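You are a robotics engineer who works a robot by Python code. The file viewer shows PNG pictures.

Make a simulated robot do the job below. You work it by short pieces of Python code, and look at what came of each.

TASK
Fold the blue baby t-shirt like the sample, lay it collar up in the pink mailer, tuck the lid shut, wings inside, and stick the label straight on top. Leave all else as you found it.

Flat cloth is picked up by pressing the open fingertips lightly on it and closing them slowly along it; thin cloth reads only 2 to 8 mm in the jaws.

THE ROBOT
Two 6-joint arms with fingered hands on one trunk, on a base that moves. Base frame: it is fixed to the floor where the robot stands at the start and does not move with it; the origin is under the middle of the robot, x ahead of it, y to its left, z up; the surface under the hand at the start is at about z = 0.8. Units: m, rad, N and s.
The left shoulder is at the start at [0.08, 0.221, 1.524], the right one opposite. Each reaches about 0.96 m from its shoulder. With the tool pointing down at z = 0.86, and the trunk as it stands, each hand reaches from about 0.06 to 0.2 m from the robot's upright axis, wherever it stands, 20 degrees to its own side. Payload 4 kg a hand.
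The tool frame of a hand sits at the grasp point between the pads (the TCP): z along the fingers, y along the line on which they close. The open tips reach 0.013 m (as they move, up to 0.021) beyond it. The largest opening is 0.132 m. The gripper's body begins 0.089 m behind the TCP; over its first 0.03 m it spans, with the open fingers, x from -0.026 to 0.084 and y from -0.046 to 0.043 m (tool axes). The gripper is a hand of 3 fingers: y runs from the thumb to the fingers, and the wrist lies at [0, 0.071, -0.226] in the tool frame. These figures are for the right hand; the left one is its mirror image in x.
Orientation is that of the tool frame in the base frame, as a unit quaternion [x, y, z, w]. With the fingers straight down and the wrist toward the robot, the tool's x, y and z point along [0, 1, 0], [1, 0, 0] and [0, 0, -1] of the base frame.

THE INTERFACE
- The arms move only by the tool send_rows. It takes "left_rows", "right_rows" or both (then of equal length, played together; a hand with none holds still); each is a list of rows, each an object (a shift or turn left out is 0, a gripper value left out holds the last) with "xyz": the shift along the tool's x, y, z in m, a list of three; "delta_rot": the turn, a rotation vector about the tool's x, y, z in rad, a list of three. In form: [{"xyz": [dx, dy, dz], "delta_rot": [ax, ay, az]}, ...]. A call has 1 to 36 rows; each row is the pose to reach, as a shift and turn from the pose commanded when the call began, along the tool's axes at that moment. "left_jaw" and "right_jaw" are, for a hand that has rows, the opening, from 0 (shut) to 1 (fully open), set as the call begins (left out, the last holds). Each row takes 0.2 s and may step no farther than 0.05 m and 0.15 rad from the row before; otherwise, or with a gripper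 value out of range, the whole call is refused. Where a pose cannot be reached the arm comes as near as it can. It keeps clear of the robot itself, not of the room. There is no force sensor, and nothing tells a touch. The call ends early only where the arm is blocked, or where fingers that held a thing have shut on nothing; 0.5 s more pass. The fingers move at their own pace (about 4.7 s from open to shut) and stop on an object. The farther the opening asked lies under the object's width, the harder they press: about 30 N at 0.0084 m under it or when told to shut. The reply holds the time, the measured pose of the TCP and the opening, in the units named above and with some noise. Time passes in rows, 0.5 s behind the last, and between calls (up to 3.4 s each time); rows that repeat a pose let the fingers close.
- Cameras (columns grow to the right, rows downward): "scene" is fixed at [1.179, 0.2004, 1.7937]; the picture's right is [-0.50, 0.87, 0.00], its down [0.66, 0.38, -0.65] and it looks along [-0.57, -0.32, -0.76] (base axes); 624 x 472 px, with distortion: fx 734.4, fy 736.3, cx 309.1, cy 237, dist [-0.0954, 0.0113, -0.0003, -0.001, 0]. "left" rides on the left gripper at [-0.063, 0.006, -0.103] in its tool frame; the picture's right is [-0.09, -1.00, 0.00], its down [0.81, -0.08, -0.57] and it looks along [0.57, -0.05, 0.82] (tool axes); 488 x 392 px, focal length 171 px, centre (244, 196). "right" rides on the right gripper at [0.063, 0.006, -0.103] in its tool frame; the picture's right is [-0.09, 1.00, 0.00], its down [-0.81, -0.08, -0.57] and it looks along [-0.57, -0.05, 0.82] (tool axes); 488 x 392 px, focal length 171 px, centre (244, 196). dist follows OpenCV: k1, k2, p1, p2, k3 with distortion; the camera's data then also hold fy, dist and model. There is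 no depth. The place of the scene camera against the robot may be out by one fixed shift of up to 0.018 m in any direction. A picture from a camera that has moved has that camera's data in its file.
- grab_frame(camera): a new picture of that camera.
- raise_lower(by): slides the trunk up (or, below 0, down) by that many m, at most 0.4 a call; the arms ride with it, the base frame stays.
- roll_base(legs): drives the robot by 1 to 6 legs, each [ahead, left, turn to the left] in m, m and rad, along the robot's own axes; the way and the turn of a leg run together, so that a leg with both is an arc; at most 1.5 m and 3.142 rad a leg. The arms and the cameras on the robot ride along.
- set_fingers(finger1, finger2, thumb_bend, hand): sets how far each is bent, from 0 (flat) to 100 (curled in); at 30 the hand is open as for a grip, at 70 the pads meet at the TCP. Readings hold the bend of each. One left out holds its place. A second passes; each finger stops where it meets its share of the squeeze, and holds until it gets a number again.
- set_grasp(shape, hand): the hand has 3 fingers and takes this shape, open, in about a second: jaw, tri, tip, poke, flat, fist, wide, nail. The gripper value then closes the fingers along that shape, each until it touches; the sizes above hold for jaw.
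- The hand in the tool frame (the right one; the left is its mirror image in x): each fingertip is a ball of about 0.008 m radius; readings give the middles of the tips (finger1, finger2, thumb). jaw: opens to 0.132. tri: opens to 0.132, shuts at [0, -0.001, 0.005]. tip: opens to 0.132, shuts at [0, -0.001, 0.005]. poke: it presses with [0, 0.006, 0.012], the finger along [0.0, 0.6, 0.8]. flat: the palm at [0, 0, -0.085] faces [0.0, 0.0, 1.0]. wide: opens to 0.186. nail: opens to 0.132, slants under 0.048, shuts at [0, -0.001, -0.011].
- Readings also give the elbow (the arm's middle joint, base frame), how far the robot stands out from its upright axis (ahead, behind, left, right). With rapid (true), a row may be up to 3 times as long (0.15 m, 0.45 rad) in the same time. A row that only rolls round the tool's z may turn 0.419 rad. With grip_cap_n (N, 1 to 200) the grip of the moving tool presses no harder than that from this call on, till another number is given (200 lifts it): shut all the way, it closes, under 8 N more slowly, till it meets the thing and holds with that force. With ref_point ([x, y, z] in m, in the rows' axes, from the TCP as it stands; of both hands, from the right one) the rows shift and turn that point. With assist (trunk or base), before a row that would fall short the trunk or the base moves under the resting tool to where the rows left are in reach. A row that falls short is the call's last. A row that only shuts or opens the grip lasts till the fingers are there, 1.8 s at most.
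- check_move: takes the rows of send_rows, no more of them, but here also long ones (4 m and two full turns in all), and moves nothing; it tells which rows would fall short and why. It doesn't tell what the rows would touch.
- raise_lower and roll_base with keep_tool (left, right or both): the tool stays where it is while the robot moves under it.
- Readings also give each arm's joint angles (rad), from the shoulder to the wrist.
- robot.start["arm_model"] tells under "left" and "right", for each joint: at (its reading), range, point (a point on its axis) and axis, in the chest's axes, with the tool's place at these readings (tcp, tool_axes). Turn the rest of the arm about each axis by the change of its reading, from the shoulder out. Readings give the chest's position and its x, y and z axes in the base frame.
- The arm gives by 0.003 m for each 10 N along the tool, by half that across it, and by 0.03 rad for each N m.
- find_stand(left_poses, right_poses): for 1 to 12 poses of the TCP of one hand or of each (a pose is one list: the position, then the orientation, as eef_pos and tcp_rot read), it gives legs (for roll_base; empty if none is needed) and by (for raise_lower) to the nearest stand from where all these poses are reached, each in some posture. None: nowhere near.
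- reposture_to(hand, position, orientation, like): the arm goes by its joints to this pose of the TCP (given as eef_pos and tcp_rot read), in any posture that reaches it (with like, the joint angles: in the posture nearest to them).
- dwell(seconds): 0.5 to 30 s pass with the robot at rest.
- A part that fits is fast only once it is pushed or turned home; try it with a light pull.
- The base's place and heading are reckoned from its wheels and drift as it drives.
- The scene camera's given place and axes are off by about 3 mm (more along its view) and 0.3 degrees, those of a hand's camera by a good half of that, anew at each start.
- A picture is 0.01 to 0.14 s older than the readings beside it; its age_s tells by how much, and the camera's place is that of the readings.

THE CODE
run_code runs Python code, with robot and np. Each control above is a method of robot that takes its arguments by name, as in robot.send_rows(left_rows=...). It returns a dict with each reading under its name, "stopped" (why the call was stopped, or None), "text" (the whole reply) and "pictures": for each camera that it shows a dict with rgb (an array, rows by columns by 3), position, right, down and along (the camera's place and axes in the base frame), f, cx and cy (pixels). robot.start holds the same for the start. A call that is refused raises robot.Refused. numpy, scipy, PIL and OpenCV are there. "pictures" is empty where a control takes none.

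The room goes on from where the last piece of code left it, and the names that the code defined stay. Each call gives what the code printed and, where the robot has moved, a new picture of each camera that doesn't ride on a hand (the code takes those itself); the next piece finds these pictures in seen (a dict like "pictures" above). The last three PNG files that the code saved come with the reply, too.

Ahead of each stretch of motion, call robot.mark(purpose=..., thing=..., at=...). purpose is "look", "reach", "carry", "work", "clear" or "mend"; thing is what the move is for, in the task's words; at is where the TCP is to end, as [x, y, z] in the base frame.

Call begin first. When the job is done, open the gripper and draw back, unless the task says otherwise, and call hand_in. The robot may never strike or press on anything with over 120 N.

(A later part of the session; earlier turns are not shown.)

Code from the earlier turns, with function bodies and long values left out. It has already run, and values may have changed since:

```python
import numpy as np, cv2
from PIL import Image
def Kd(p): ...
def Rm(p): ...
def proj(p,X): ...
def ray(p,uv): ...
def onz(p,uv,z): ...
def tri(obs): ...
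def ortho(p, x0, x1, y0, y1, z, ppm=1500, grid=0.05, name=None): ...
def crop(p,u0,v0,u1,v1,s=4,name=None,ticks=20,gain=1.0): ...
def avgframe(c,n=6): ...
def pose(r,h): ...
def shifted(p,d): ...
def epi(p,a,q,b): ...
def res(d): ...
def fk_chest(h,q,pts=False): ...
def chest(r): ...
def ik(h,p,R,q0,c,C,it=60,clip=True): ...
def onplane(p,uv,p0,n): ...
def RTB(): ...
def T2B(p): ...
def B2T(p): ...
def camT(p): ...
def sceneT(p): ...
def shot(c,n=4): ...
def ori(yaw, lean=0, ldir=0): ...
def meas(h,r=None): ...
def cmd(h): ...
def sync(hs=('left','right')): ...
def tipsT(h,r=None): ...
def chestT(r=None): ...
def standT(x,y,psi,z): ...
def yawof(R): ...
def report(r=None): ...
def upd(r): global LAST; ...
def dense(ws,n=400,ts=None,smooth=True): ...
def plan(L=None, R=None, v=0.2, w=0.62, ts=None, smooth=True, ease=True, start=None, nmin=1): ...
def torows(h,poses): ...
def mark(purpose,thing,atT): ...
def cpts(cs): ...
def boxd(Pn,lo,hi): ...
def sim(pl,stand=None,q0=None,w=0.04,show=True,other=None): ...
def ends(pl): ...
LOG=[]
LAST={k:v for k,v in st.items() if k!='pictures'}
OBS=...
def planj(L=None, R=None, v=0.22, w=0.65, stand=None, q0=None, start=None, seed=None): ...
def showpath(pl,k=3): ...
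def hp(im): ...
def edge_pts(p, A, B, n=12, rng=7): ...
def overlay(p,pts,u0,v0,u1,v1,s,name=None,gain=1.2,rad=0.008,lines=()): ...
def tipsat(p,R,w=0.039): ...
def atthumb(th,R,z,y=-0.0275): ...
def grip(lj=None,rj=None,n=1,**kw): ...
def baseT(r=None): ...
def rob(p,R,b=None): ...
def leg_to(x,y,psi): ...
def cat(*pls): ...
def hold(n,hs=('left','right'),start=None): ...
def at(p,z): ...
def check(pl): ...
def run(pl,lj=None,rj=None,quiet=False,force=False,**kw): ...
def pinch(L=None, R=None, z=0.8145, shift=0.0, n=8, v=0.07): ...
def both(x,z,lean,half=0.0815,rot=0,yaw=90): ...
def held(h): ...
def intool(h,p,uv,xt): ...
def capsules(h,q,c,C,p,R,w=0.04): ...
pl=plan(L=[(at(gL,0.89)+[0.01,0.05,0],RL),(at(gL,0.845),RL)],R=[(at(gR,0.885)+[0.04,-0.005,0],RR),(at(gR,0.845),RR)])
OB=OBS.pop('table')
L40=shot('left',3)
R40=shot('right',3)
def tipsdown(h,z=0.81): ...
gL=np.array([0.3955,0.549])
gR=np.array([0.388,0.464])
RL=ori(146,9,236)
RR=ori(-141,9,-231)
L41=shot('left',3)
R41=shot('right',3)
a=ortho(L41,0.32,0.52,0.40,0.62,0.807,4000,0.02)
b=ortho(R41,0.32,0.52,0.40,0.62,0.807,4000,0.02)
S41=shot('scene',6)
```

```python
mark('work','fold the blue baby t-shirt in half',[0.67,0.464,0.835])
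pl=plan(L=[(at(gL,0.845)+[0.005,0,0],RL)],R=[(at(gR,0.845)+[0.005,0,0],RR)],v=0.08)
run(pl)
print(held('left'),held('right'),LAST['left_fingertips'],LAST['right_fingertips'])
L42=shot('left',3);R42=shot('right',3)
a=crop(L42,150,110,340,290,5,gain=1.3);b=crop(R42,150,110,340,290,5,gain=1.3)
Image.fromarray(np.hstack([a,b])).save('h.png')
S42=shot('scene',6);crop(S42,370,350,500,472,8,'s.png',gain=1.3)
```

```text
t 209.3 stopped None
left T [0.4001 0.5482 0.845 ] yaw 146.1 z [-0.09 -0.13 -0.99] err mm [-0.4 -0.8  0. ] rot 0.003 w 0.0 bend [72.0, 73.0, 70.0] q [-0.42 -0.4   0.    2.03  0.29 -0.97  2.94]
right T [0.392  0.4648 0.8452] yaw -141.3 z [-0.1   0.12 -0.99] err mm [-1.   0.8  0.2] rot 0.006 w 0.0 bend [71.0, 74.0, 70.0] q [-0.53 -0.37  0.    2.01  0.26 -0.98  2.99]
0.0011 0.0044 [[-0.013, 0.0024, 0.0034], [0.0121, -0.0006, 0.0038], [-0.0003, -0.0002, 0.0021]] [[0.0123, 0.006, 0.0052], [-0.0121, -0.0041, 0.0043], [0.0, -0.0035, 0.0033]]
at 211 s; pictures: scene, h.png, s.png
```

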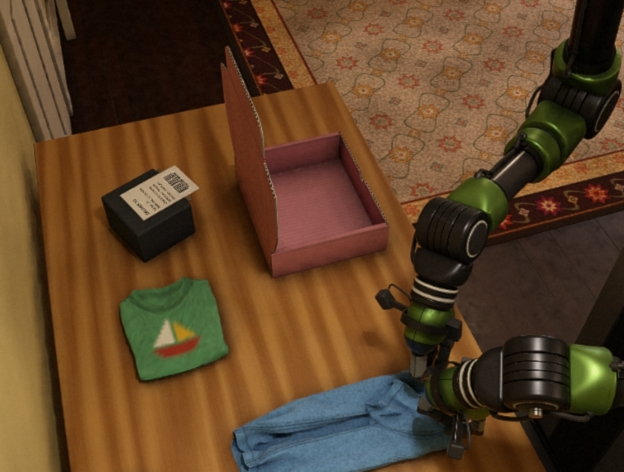

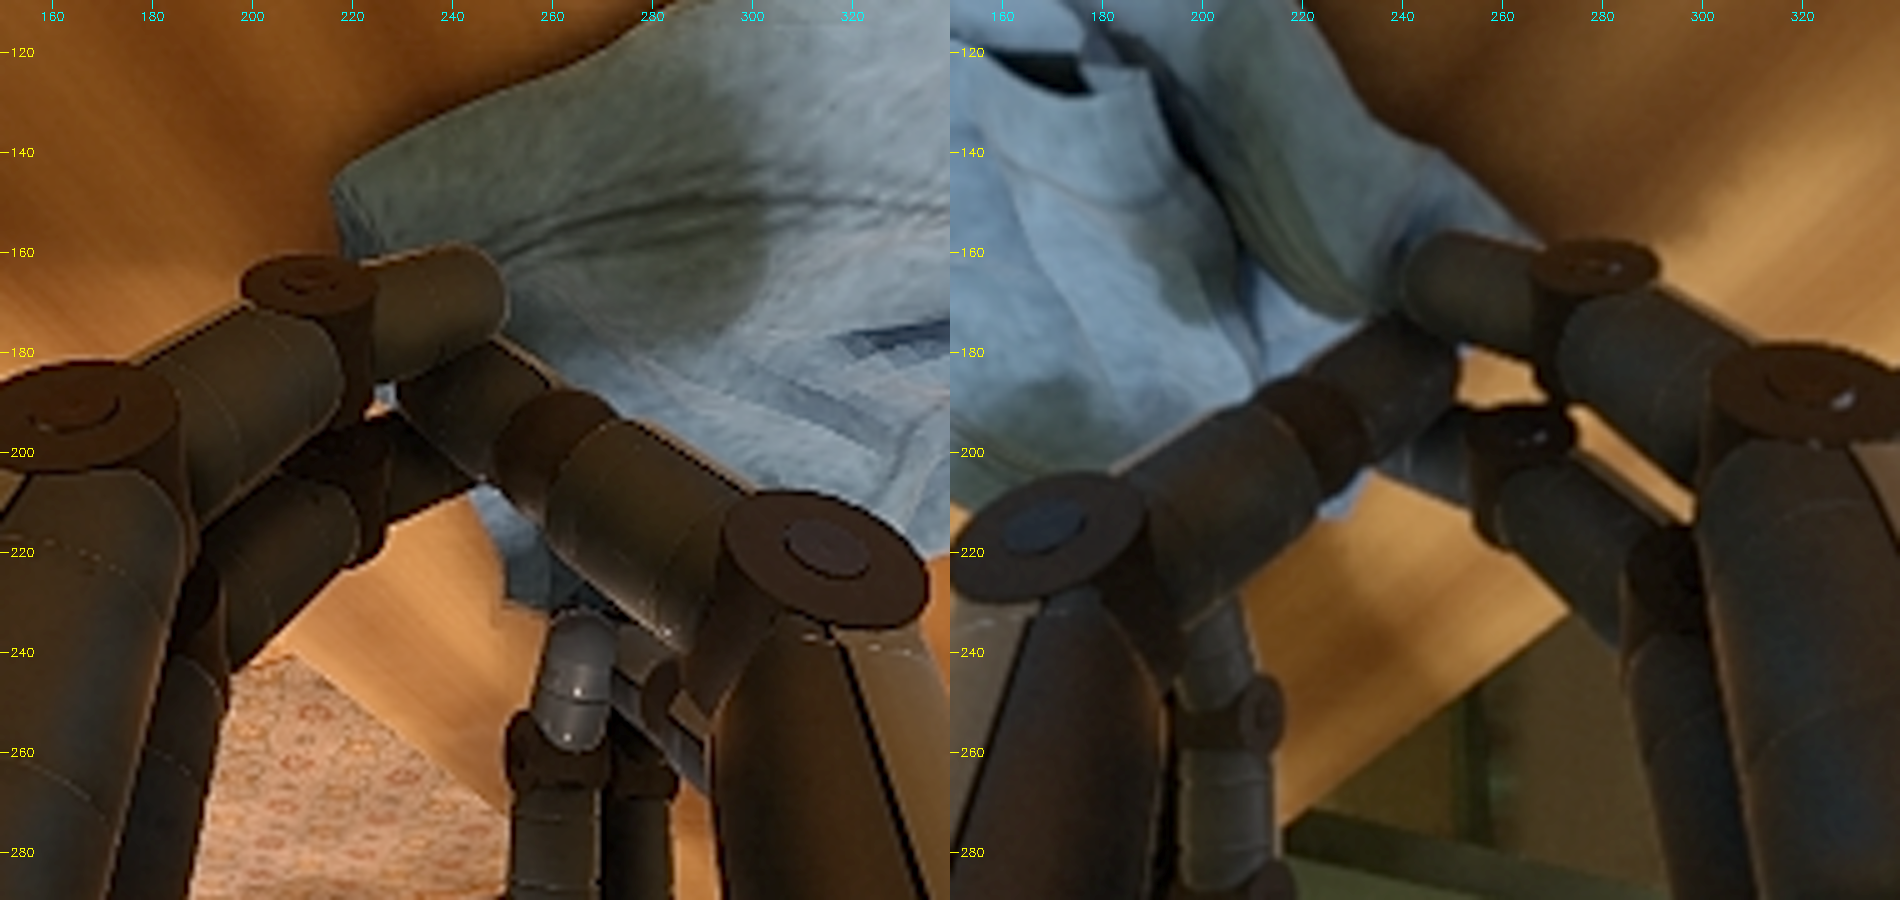

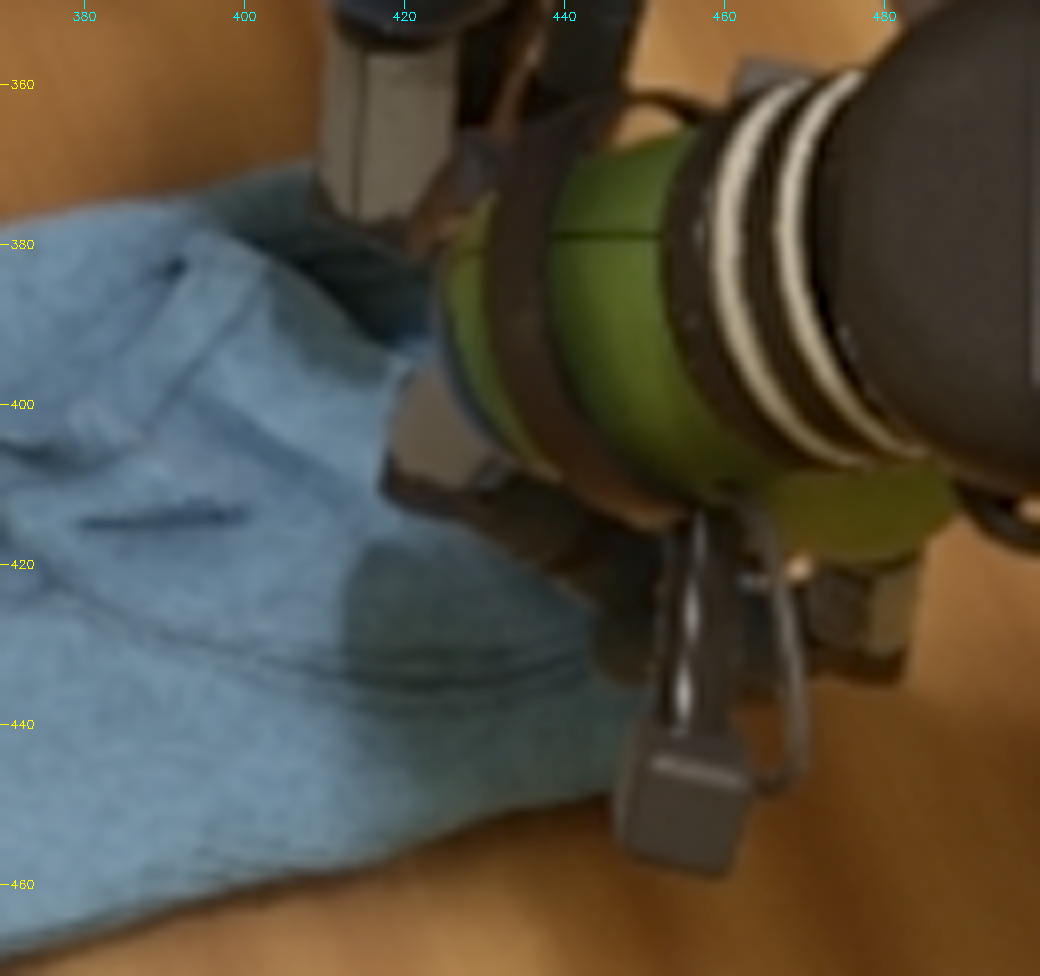

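```python
a=ortho(L42,0.32,0.52,0.44,0.62,0.81,4000,0.02)
Image.fromarray(a).save('o.png')
wL=0.036
for yw,ln,g_ in [(146,9,(0.403,0.545)),(146,6,(0.403,0.546)),(143,5,(0.403,0.546)),(150,7,(0.404,0.548))]:
    Rl=ori(yw,ln,yw+90)
    pl=plan(L=[(at(g_,0.845),Rl),(at(g_,0.815),Rl)])
    OB=OBS.pop('table');sim(pl,w={'left':wL,'right':0.0});OBS['table']=OB;print(yw,ln,check(pl))
    print((at(g_,0.815)+Rl.apply([[-0.012,0.008+wL/2,0.005],[0.012,0.008+wL/2,0.005],[0,-0.008-wL/2,0.005]])).round(4).tolist())
```

```text
rows 1 {'arms': (0.026, (0, 'thp', 'thp'))}
  left ikerr 0.0000 min [-0.42 -0.37  1.92  0.3  -0.9   2.91] max [-0.42 -0.37  1.92  0.3  -0.9   2.91] end [-0.42 -0.37  1.92  0.3  -0.9   2.91] maxstep 0.00
146 9 True
[[0.3876, 0.5687, 0.8082], [0.3744, 0.5491, 0.8119], [0.4241, 0.5298, 0.8101]]
rows 2 {'arms': (0.02, (0, 'thp', 'thp'))}
  left ikerr 0.0000 min [-0.47 -0.38  1.93  0.21 -0.95  2.97] max [-0.47 -0.37  2.    0.22 -0.88  2.99] end [-0.47 -0.37  1.93  0.22 -0.88  2.97] maxstep 0.07
146 6 True
[[0.3878, 0.57, 0.8088], [0.3745, 0.5502, 0.8113], [0.4243, 0.531, 0.81]]
rows 2 {'arms': (0.016, (0, 'thp', 'thp'))}
  left ikerr 0.0000 min [-0.47 -0.38  1.93  0.22 -0.97  2.9 ] max [-0.47 -0.37  2.02  0.24 -0.89  2.93] end [-0.47 -0.37  1.93  0.24 -0.89  2.9 ] maxstep 0.09
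143 5 True
[[0.3892, 0.5708, 0.809], [0.3748, 0.5518, 0.8111], [0.4235, 0.53, 0.81]]
rows 2 {'arms': (0.025, (0, 'neck', 'neck'))}
  left ikerr 0.0200 min [-0.46 -0.39  1.93  0.17 -0.95  3.  ] max [-0.46 -0.38  2.02  0.18 -0.87  3.  ] end [-0.46 -0.38  1.93  0.18 -0.87  3.  ] maxstep 0.09
left hand would fall short: row 2 (row 2: joint 6 at its end (1 is at the shoulder); short by 0.009 m and 0.017 rad; the last pose is in reach with the trunk moved by 0.05 m; with assist the robot looks for a place from which the rows are in reach)
left 
150 7 False
[[0.3871, 0.5708, 0.8086], [0.3752, 0.5502, 0.8115], [0.4262, 0.5345, 0.81]]
at 213 s; pictures: scene, o.png
```

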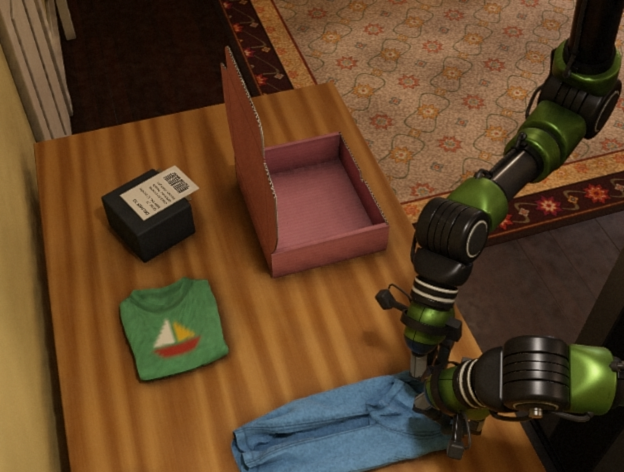

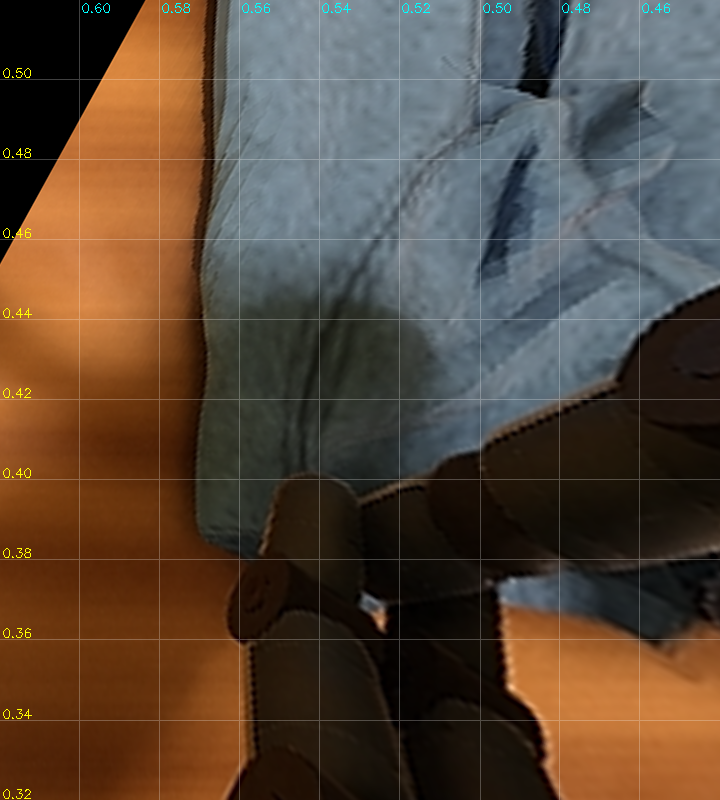

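```python
gL=np.array([0.4075,0.540]);RL=ori(146,7,236)
mark('mend','left shoulder of the blue baby t-shirt',at(gL,0.815))
pl=plan(L=[(at(gL,0.838),RL)],R=[(np.array([0.395,0.459,0.840]),RR)],nmin=4)
OB=OBS.pop('table');sim(pl,w={'left':wL,'right':0.0});OBS['table']=OB
run(pl,lj=wL/0.132)
L43=shot('left',3)
overlay(L43,tipsdown('left'),150,110,340,290,5,'h.png',gain=1.4)
print(tipsT('left').round(4),LAST['right_fingertips'])
```

```text
rows 5 {'arms': (0.02, (4, 'thp', 'thp'))}
  left ikerr 0.0000 min [-0.46 -0.38  1.99  0.22 -0.98  2.94] max [-0.42 -0.36  2.02  0.28 -0.95  2.99] end [-0.46 -0.36  1.99  0.22 -0.95  2.99] maxstep 0.02
  right ikerr 0.0000 min [-0.51 -0.36  1.99  0.28 -0.98  2.93] max [-0.49 -0.36  2.    0.29 -0.97  2.96] end [-0.49 -0.36  1.99  0.29 -0.97  2.93] maxstep 0.01
t 214.4 stopped None
left T [0.4072 0.5398 0.838 ] yaw 146.0 z [-0.07 -0.1  -0.99] err mm [-0.3 -0.2  0. ] rot 0.005 w 0.0356 bend [59.0, 59.0, 59.0] q [-0.47 -0.37  0.    2.    0.22 -0.95  2.99]
right T [0.3944 0.4602 0.8401] yaw -141.3 z [-0.1   0.12 -0.99] err mm [-0.6  1.2  0.1] rot 0.006 w 0.0 bend [70.0, 75.0, 70.0] q [-0.51 -0.37  0.    2.    0.27 -0.97  2.96]
[[0.3927 0.5632 0.8321]
 [0.3786 0.5442 0.8344]
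 [0.4294 0.5246 0.8341]] [[0.0121, 0.007, 0.0059], [-0.0116, -0.0042, 0.0032], [-0.0002, -0.0002, 0.002]]
at 214 s; pictures: scene, h.png
```

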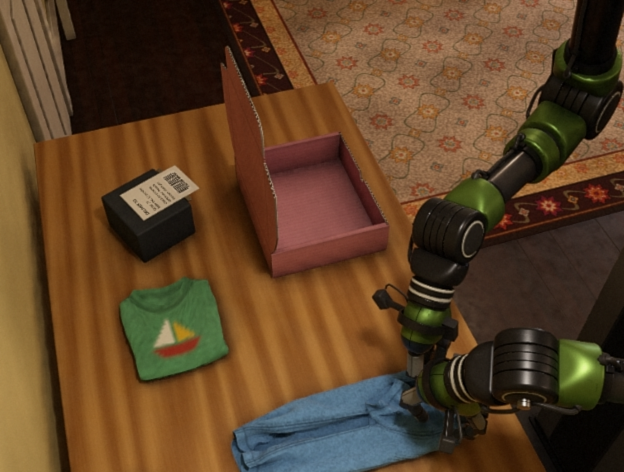

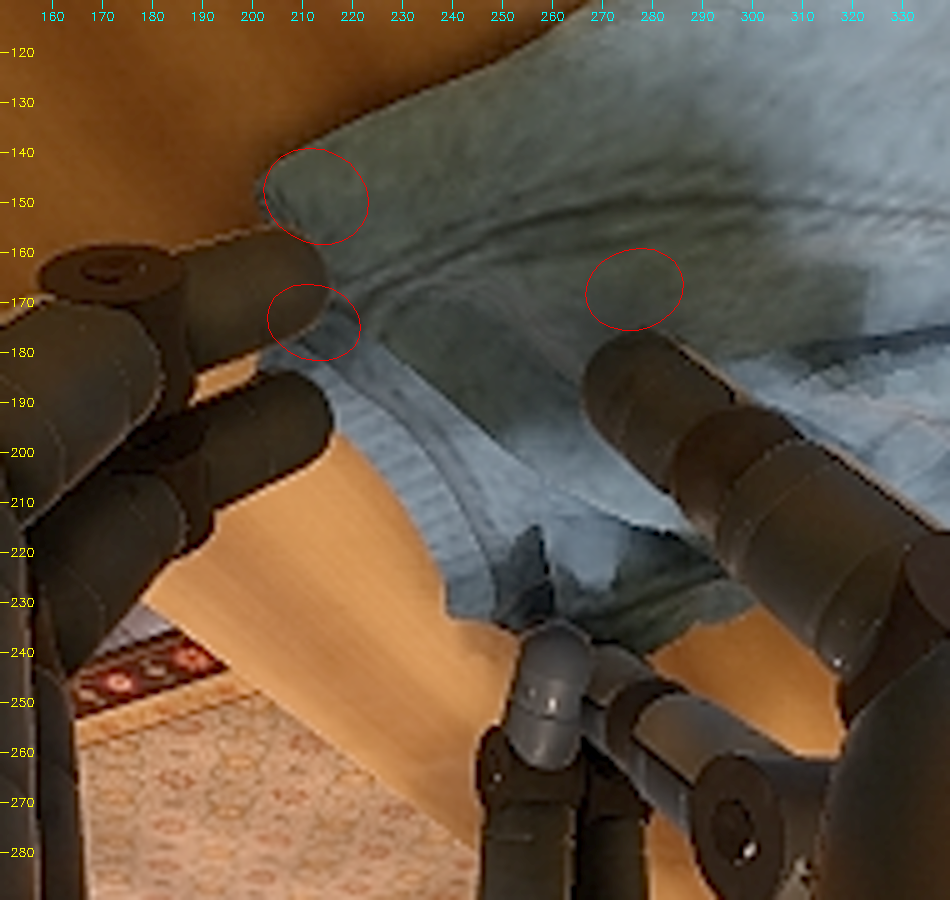

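```python
pinch(L=(gL,RL),z=0.815,shift=0.004,n=8)
print(held('left'),held('right'),LAST['left_fingertips'],LAST['right_fingertips'])
L44=shot('left',3);R44=shot('right',3)
a=crop(L44,150,110,340,290,5,gain=1.4);b=crop(R44,150,110,340,290,5,gain=1.4)
Image.fromarray(np.hstack([a,b])).save('h.png')
```

```text
press mm {'left': np.float64(3.5)}
t 219.5 stopped None
left T [0.41   0.5377 0.8177] yaw 146.2 z [-0.07 -0.11 -0.99] err mm [-0.9 -0.   2.7] rot 0.006 w 0.0044 bend [73.0, 73.0, 64.0] q [-0.47 -0.36  0.    1.92  0.23 -0.89  2.97]
right T [0.3941 0.4603 0.8404] yaw -141.3 z [-0.1   0.12 -0.99] err mm [-0.9  1.3  0.4] rot 0.006 w 0.0 bend [70.0, 75.0, 70.0] q [-0.51 -0.37  0.    2.    0.27 -0.97  2.96]
0.0146 0.0016 [[-0.012, 0.0009, 0.0045], [0.0118, -0.0015, 0.005], [0.0001, -0.0149, 0.0019]] [[0.0121, 0.007, 0.0059], [-0.0116, -0.0042, 0.0032], [-0.0002, -0.0002, 0.002]]
at 220 s; pictures: scene, h.png
```

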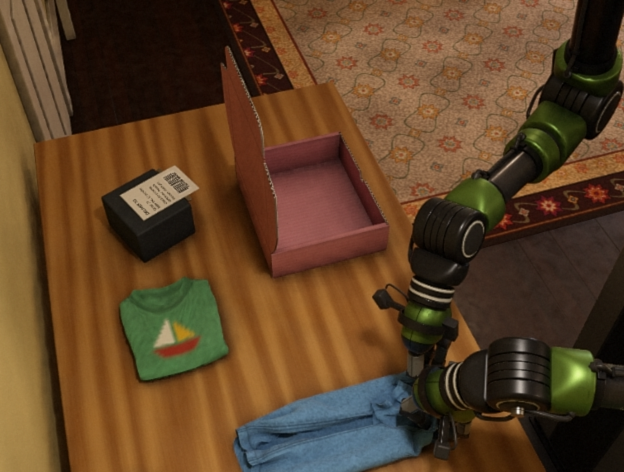

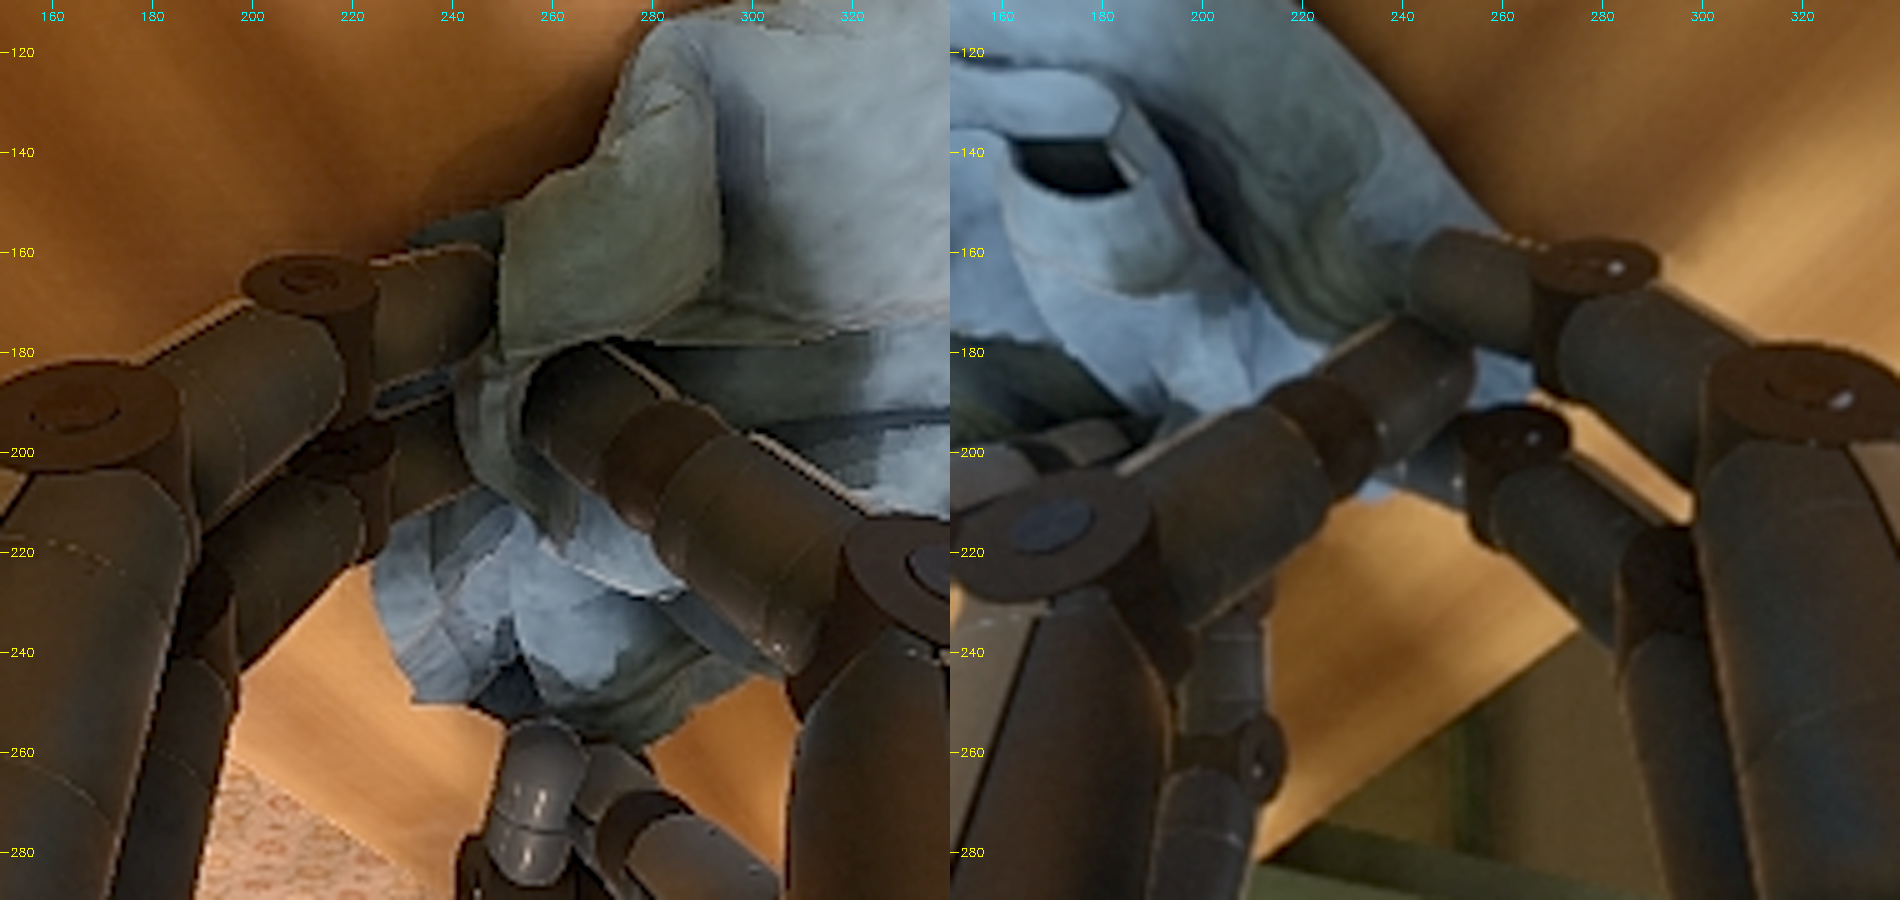

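```python
a=crop(L44,215,215,315,295,9,ticks=10,gain=1.6);b=crop(R44,195,120,295,200,9,ticks=10,gain=1.6)
Image.fromarray(np.hstack([a,b])).save('h.png')
S44=shot('scene',6);crop(S44,370,350,500,472,8,'s.png',gain=1.4)
a=ortho(L44,0.33,0.50,0.41,0.58,0.812,5000,0.02);b=ortho(R44,0.33,0.50,0.41,0.58,0.812,5000,0.02)
Image.fromarray(np.hstack([a,b])).save('o.png')
print(tipsT('right').round(4));print(proj(L44,tipsT('right')))
```

```text
[[0.3955 0.4473 0.8327]
 [0.3899 0.4723 0.839 ]
 [0.3939 0.4608 0.8385]]
[[275.00435332 265.43362989]
 [259.08195047 262.02108811]
 [268.53445517 265.81477279]]
at 220 s; pictures: h.png, s.png, o.png
```

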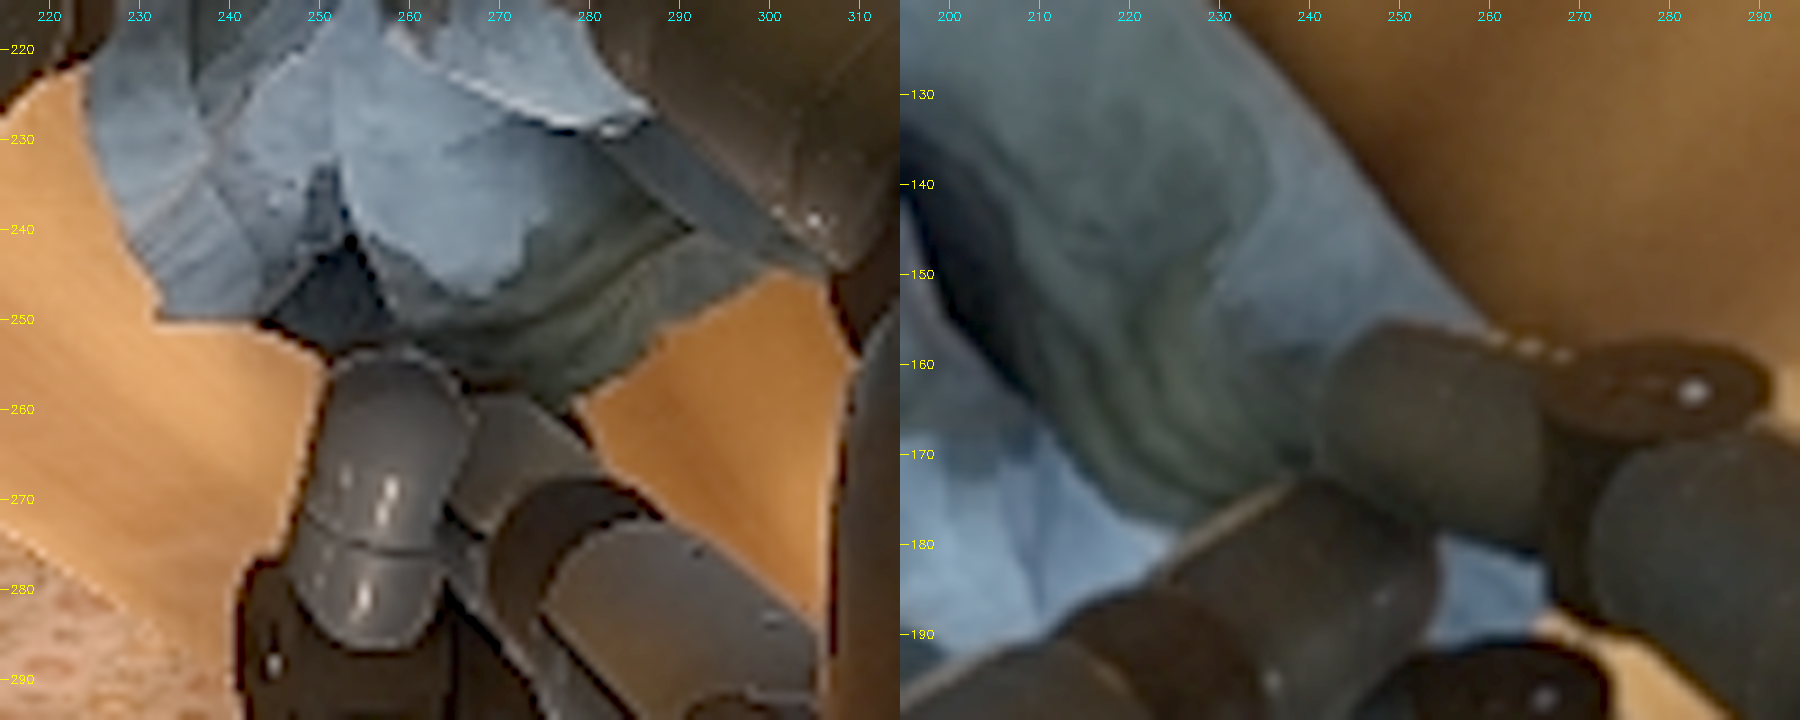

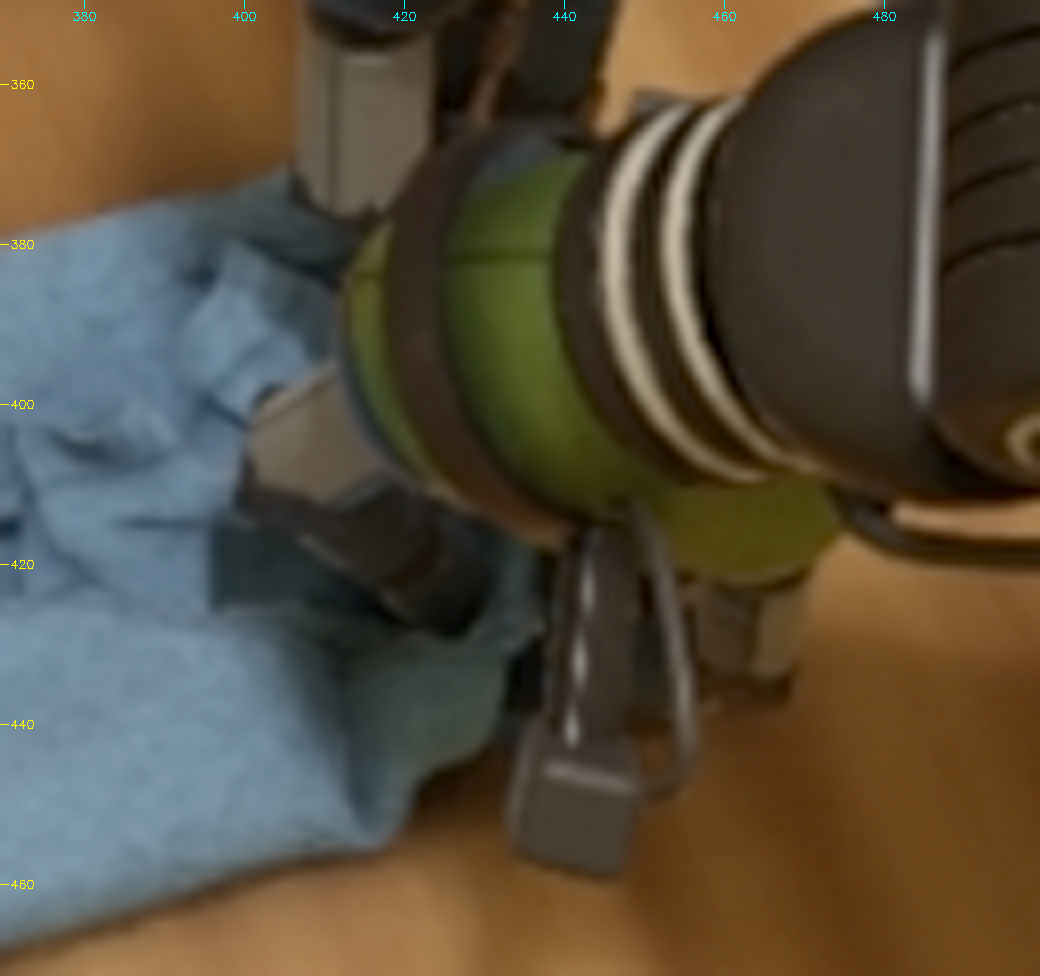

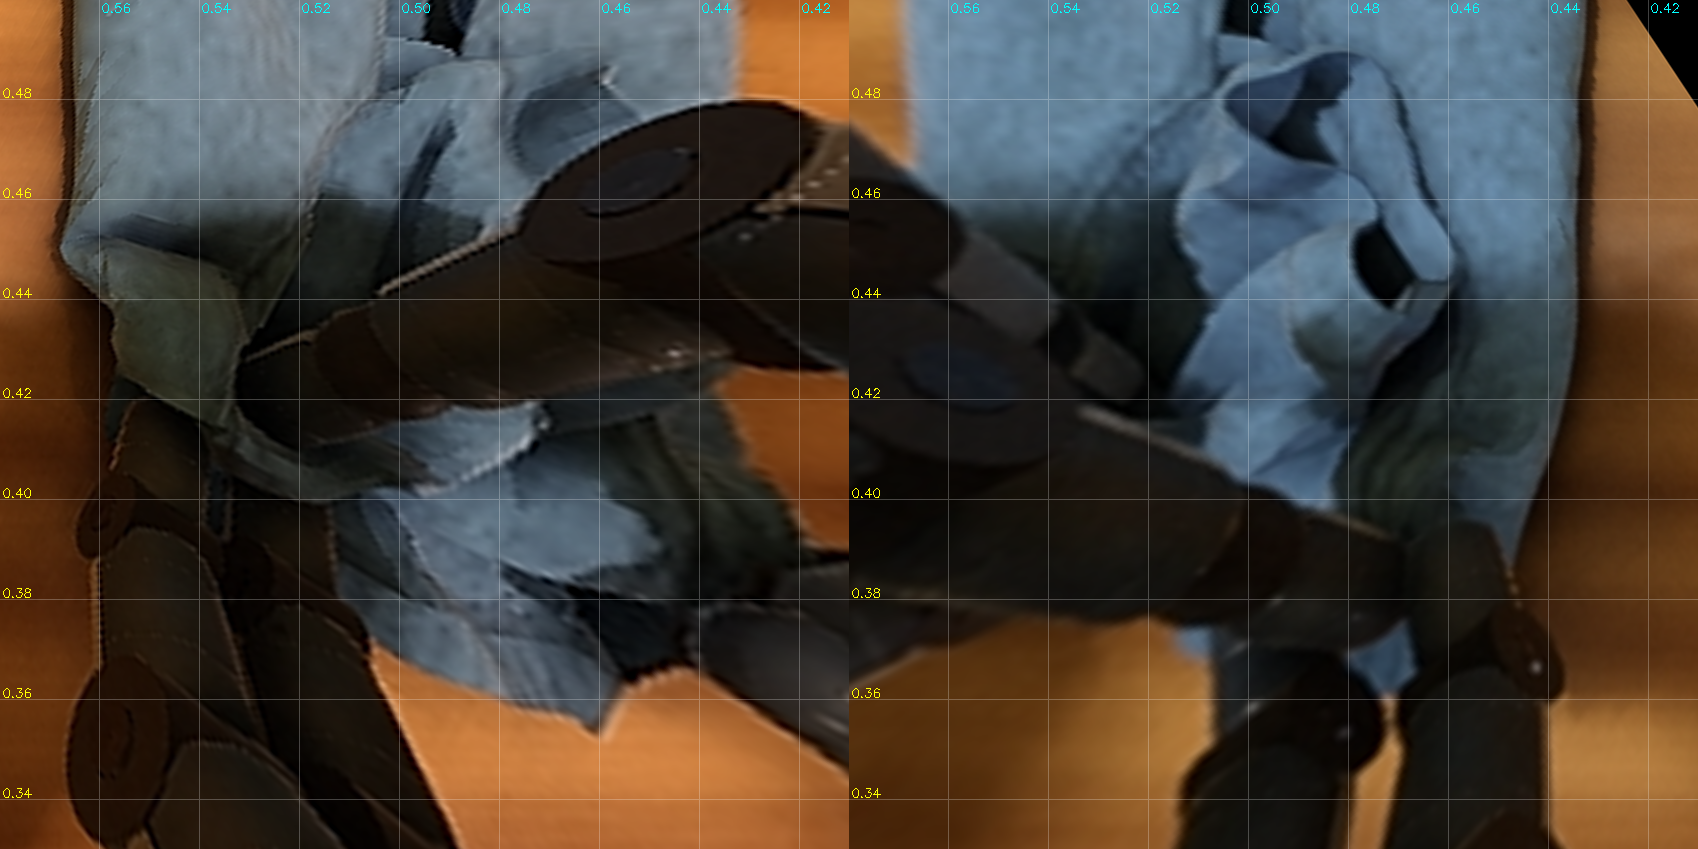

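```python
gR=np.array([0.394,0.470]);RR=ori(-140,9,-230)
mark('mend','right shoulder of the blue baby t-shirt',at(gR,0.815))
pl=plan(L=[(np.array([0.412,0.551,0.832]),RL)],R=[(np.array([0.393,0.466,0.839]),RR)],nmin=4)
OB=OBS.pop('table');sim(pl,w={'left':0.005,'right':0.036});OBS['table']=OB
run(pl,rj=0.036/0.132)
R45=shot('right',3);L45=shot('left',3)
a=overlay(R45,tipsdown('right'),150,110,340,290,5,gain=1.4);b=crop(L45,150,110,340,290,5,gain=1.4)
Image.fromarray(np.hstack([b,a])).save('h.png')
ortho(R45,0.33,0.50,0.41,0.58,0.812,5000,0.02,'o.png')
print(tipsT('right').round(4),held('left'))
```

```text
rows 5 {'arms': (0.019, (0, 'thp', 'thp'))}
  left ikerr 0.0000 min [-0.46 -0.36  1.91  0.24 -0.95  2.92] max [-0.41 -0.35  1.97  0.26 -0.9   2.96] end [-0.41 -0.36  1.97  0.26 -0.95  2.92] maxstep 0.02
  right ikerr 0.0000 min [-0.51 -0.36  1.98  0.29 -0.97  2.93] max [-0.49 -0.35  1.99  0.29 -0.97  2.94] end [-0.51 -0.35  1.98  0.29 -0.97  2.94] maxstep 0.01
t 221.3 stopped None
left T [0.4116 0.5507 0.8322] yaw 146.0 z [-0.07 -0.1  -0.99] err mm [-0.4 -0.3  0.2] rot 0.005 w 0.0039 bend [73.0, 73.0, 65.0] q [-0.42 -0.37  0.    1.98  0.26 -0.95  2.93]
right T [0.3925 0.4674 0.8392] yaw -140.2 z [-0.1   0.12 -0.99] err mm [-0.5  1.4  0.2] rot 0.005 w 0.0362 bend [59.0, 59.0, 59.0] q [-0.53 -0.36  0.    1.99  0.27 -0.96  2.97]
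[[0.3795 0.443  0.8311]
 [0.3647 0.46   0.836 ]
 [0.4129 0.4849 0.8346]] 0.0146
at 221 s; pictures: scene, h.png, o.png
```

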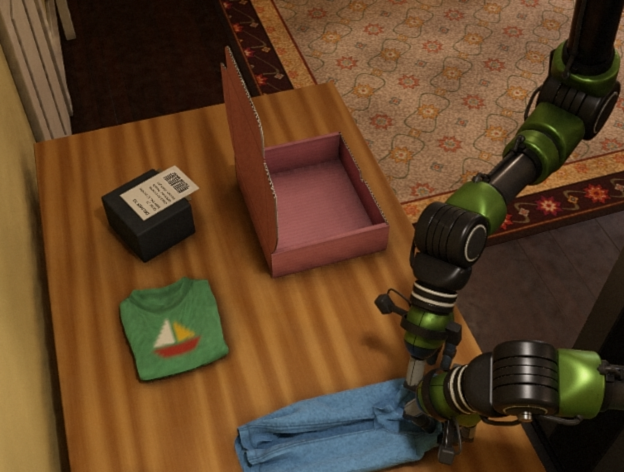

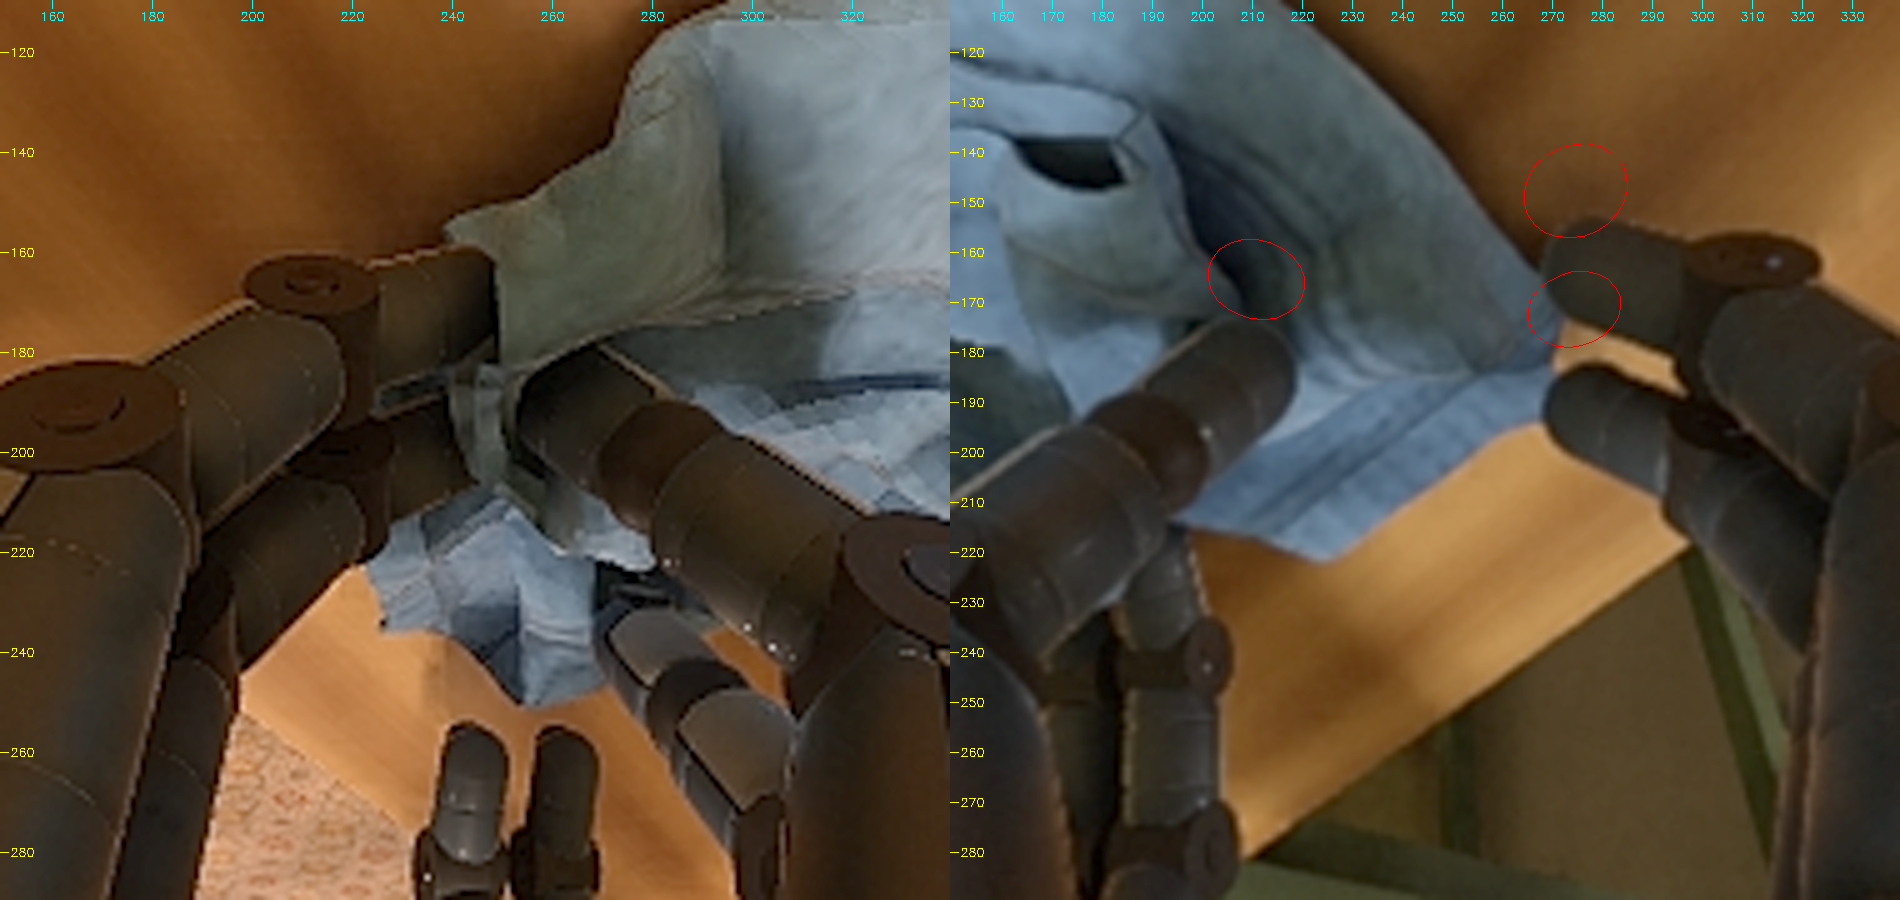

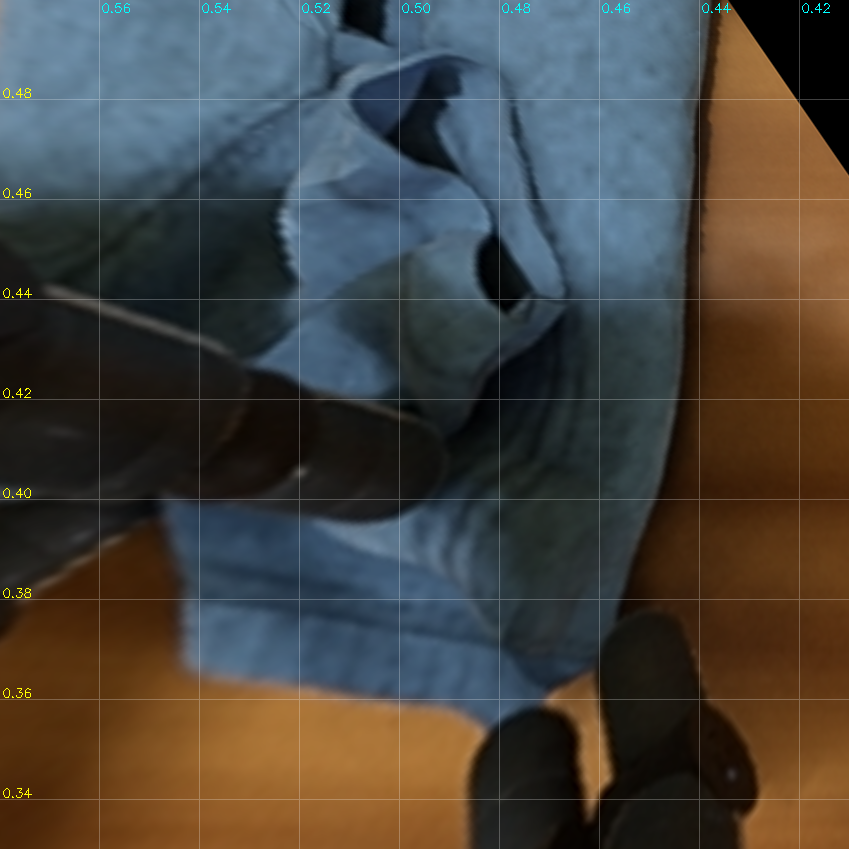

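```python
gR=np.array([0.3945,0.484]);RR=ori(-137,10,-227);RL=ori(152,13,242)
pl=plan(L=[(np.array([0.412,0.551,0.832]),RL)],R=[(at(gR,0.836),RR)],nmin=2)
p2=plan(L=[(np.array([0.412,0.551,0.832]),RL)],R=[(at(gR,0.815),RR)],start=ends(pl))
OB=OBS.pop('table');sim(cat(pl,p2),w={'left':0.005,'right':0.036});OBS['table']=OB;print(check(cat(pl,p2)))
tp=at(gR,0.815)+RR.apply(np.array(LAST['right_fingertips']));print(tp.round(4));tp[:,2]=0.812
overlay(R45,tp,150,110,340,290,5,'h.png',gain=1.4)
```

```text
rows 3 {'arms': (0.011, (2, 'thm', 'thp'))}
  left ikerr 0.0000 min [-0.38 -0.36  1.96  0.3  -0.94  2.95] max [-0.35 -0.36  1.96  0.33 -0.94  2.97] end [-0.35 -0.36  1.96  0.33 -0.94  2.97] maxstep 0.04
  right ikerr 0.0000 min [-0.54 -0.34  1.88  0.3  -0.98  2.89] max [-0.53 -0.31  1.96  0.33 -0.92  2.93] end [-0.54 -0.31  1.88  0.33 -0.92  2.89] maxstep 0.06
True
[[0.3827 0.4591 0.8067]
 [0.3671 0.4751 0.8119]
 [0.4138 0.5027 0.8105]]
at 221 s; pictures: scene, h.png
```

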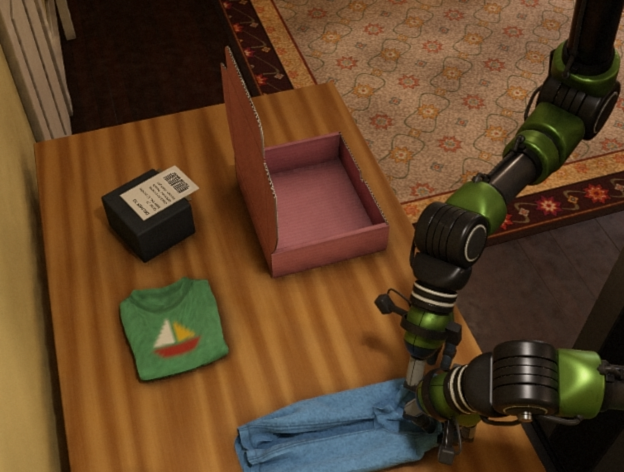

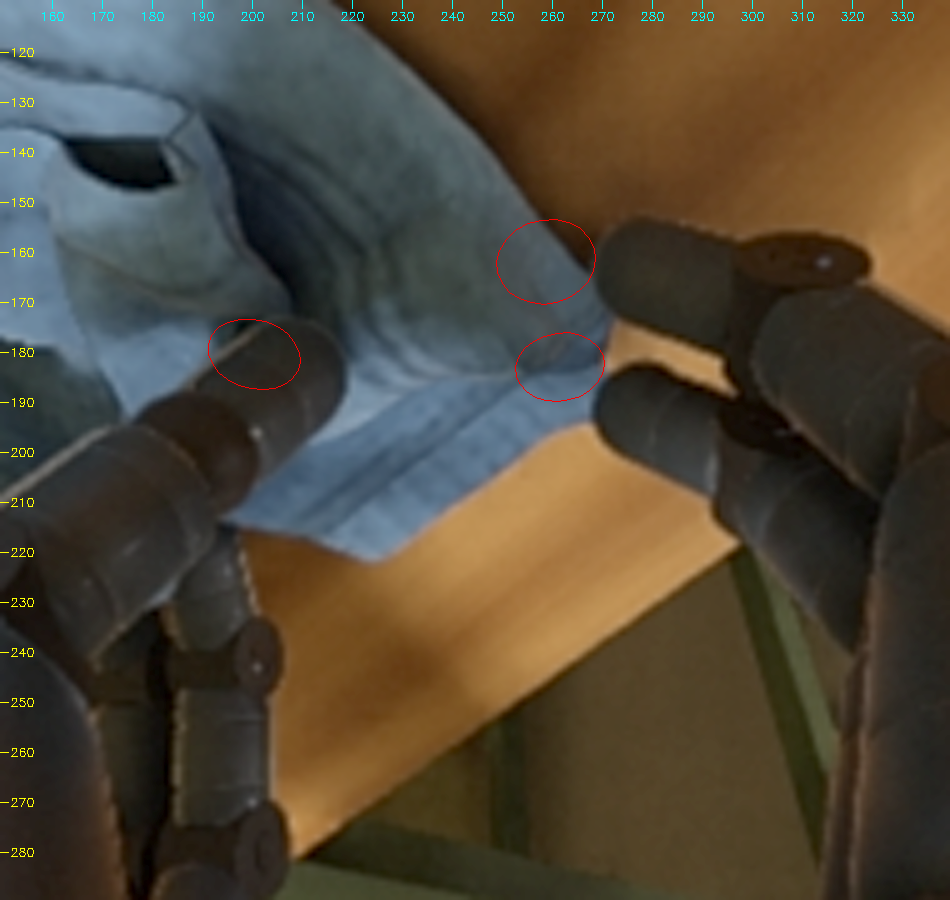

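```python
gR=np.array([0.3935,0.482]);RR=ori(-140,9,-230)
pl=plan(L=[(np.array([0.412,0.551,0.832]),RL)]*2,R=[(at(gR,0.830),RR),(at(gR,0.815),RR)],v=0.07)
OB=OBS.pop('table');sim(pl,w={'left':0.005,'right':0.032});OBS['table']=OB
run(pl,rj=0.032/0.132,quiet=True)
print('press',(meas('right')[0]-cmd('right')[0]).round(4))
p,Rr=cmd('right');run({'right':[(p,Rr)]*8},rj=0)
print(held('left'),held('right'),LAST['left_fingertips'],LAST['right_fingertips'])
L46=shot('left',3);R46=shot('right',3)
a=crop(L46,150,110,340,290,5,gain=1.4);b=crop(R46,150,110,340,290,5,gain=1.4)
Image.fromarray(np.hstack([a,b])).save('h.png')
```

```text
rows 4 {'arms': (0.015, (3, 'thm', 'thp'))}
  left ikerr 0.0000 min [-0.4  -0.36  1.96  0.28 -0.94  2.93] max [-0.35 -0.36  1.97  0.33 -0.94  2.97] end [-0.35 -0.36  1.96  0.33 -0.94  2.97] maxstep 0.04
  right ikerr 0.0000 min [-0.57 -0.35  1.89  0.25 -0.96  2.96] max [-0.53 -0.33  1.97  0.27 -0.89  3.  ] end [-0.57 -0.33  1.89  0.26 -0.89  2.98] maxstep 0.04
press [0.0001 0.0014 0.0034]
t 226.3 stopped None
left T [0.412  0.5504 0.8316] yaw 152.0 z [-0.1  -0.2  -0.97] err mm [ 0.  -0.6 -0.4] rot 0.003 w 0.0039 bend [73.0, 73.0, 65.0] q [-0.35 -0.38  0.    1.97  0.33 -0.93  2.98]
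right T [0.3937 0.4836 0.8176] yaw -140.3 z [-0.1   0.12 -0.99] err mm [0.2 1.6 2.6] rot 0.005 w 0.0 bend [71.0, 72.0, 70.0] q [-0.58 -0.33  0.    1.91  0.24 -0.89  3.01]
0.0144 0.0112 [[-0.012, 0.0009, 0.0045], [0.0118, -0.0015, 0.005], [0.0003, -0.0147, 0.0013]] [[0.0122, 0.0068, 0.0046], [-0.0119, 0.0025, 0.0055], [0.0008, -0.0066, 0.0035]]
at 226 s; pictures: scene, h.png
```

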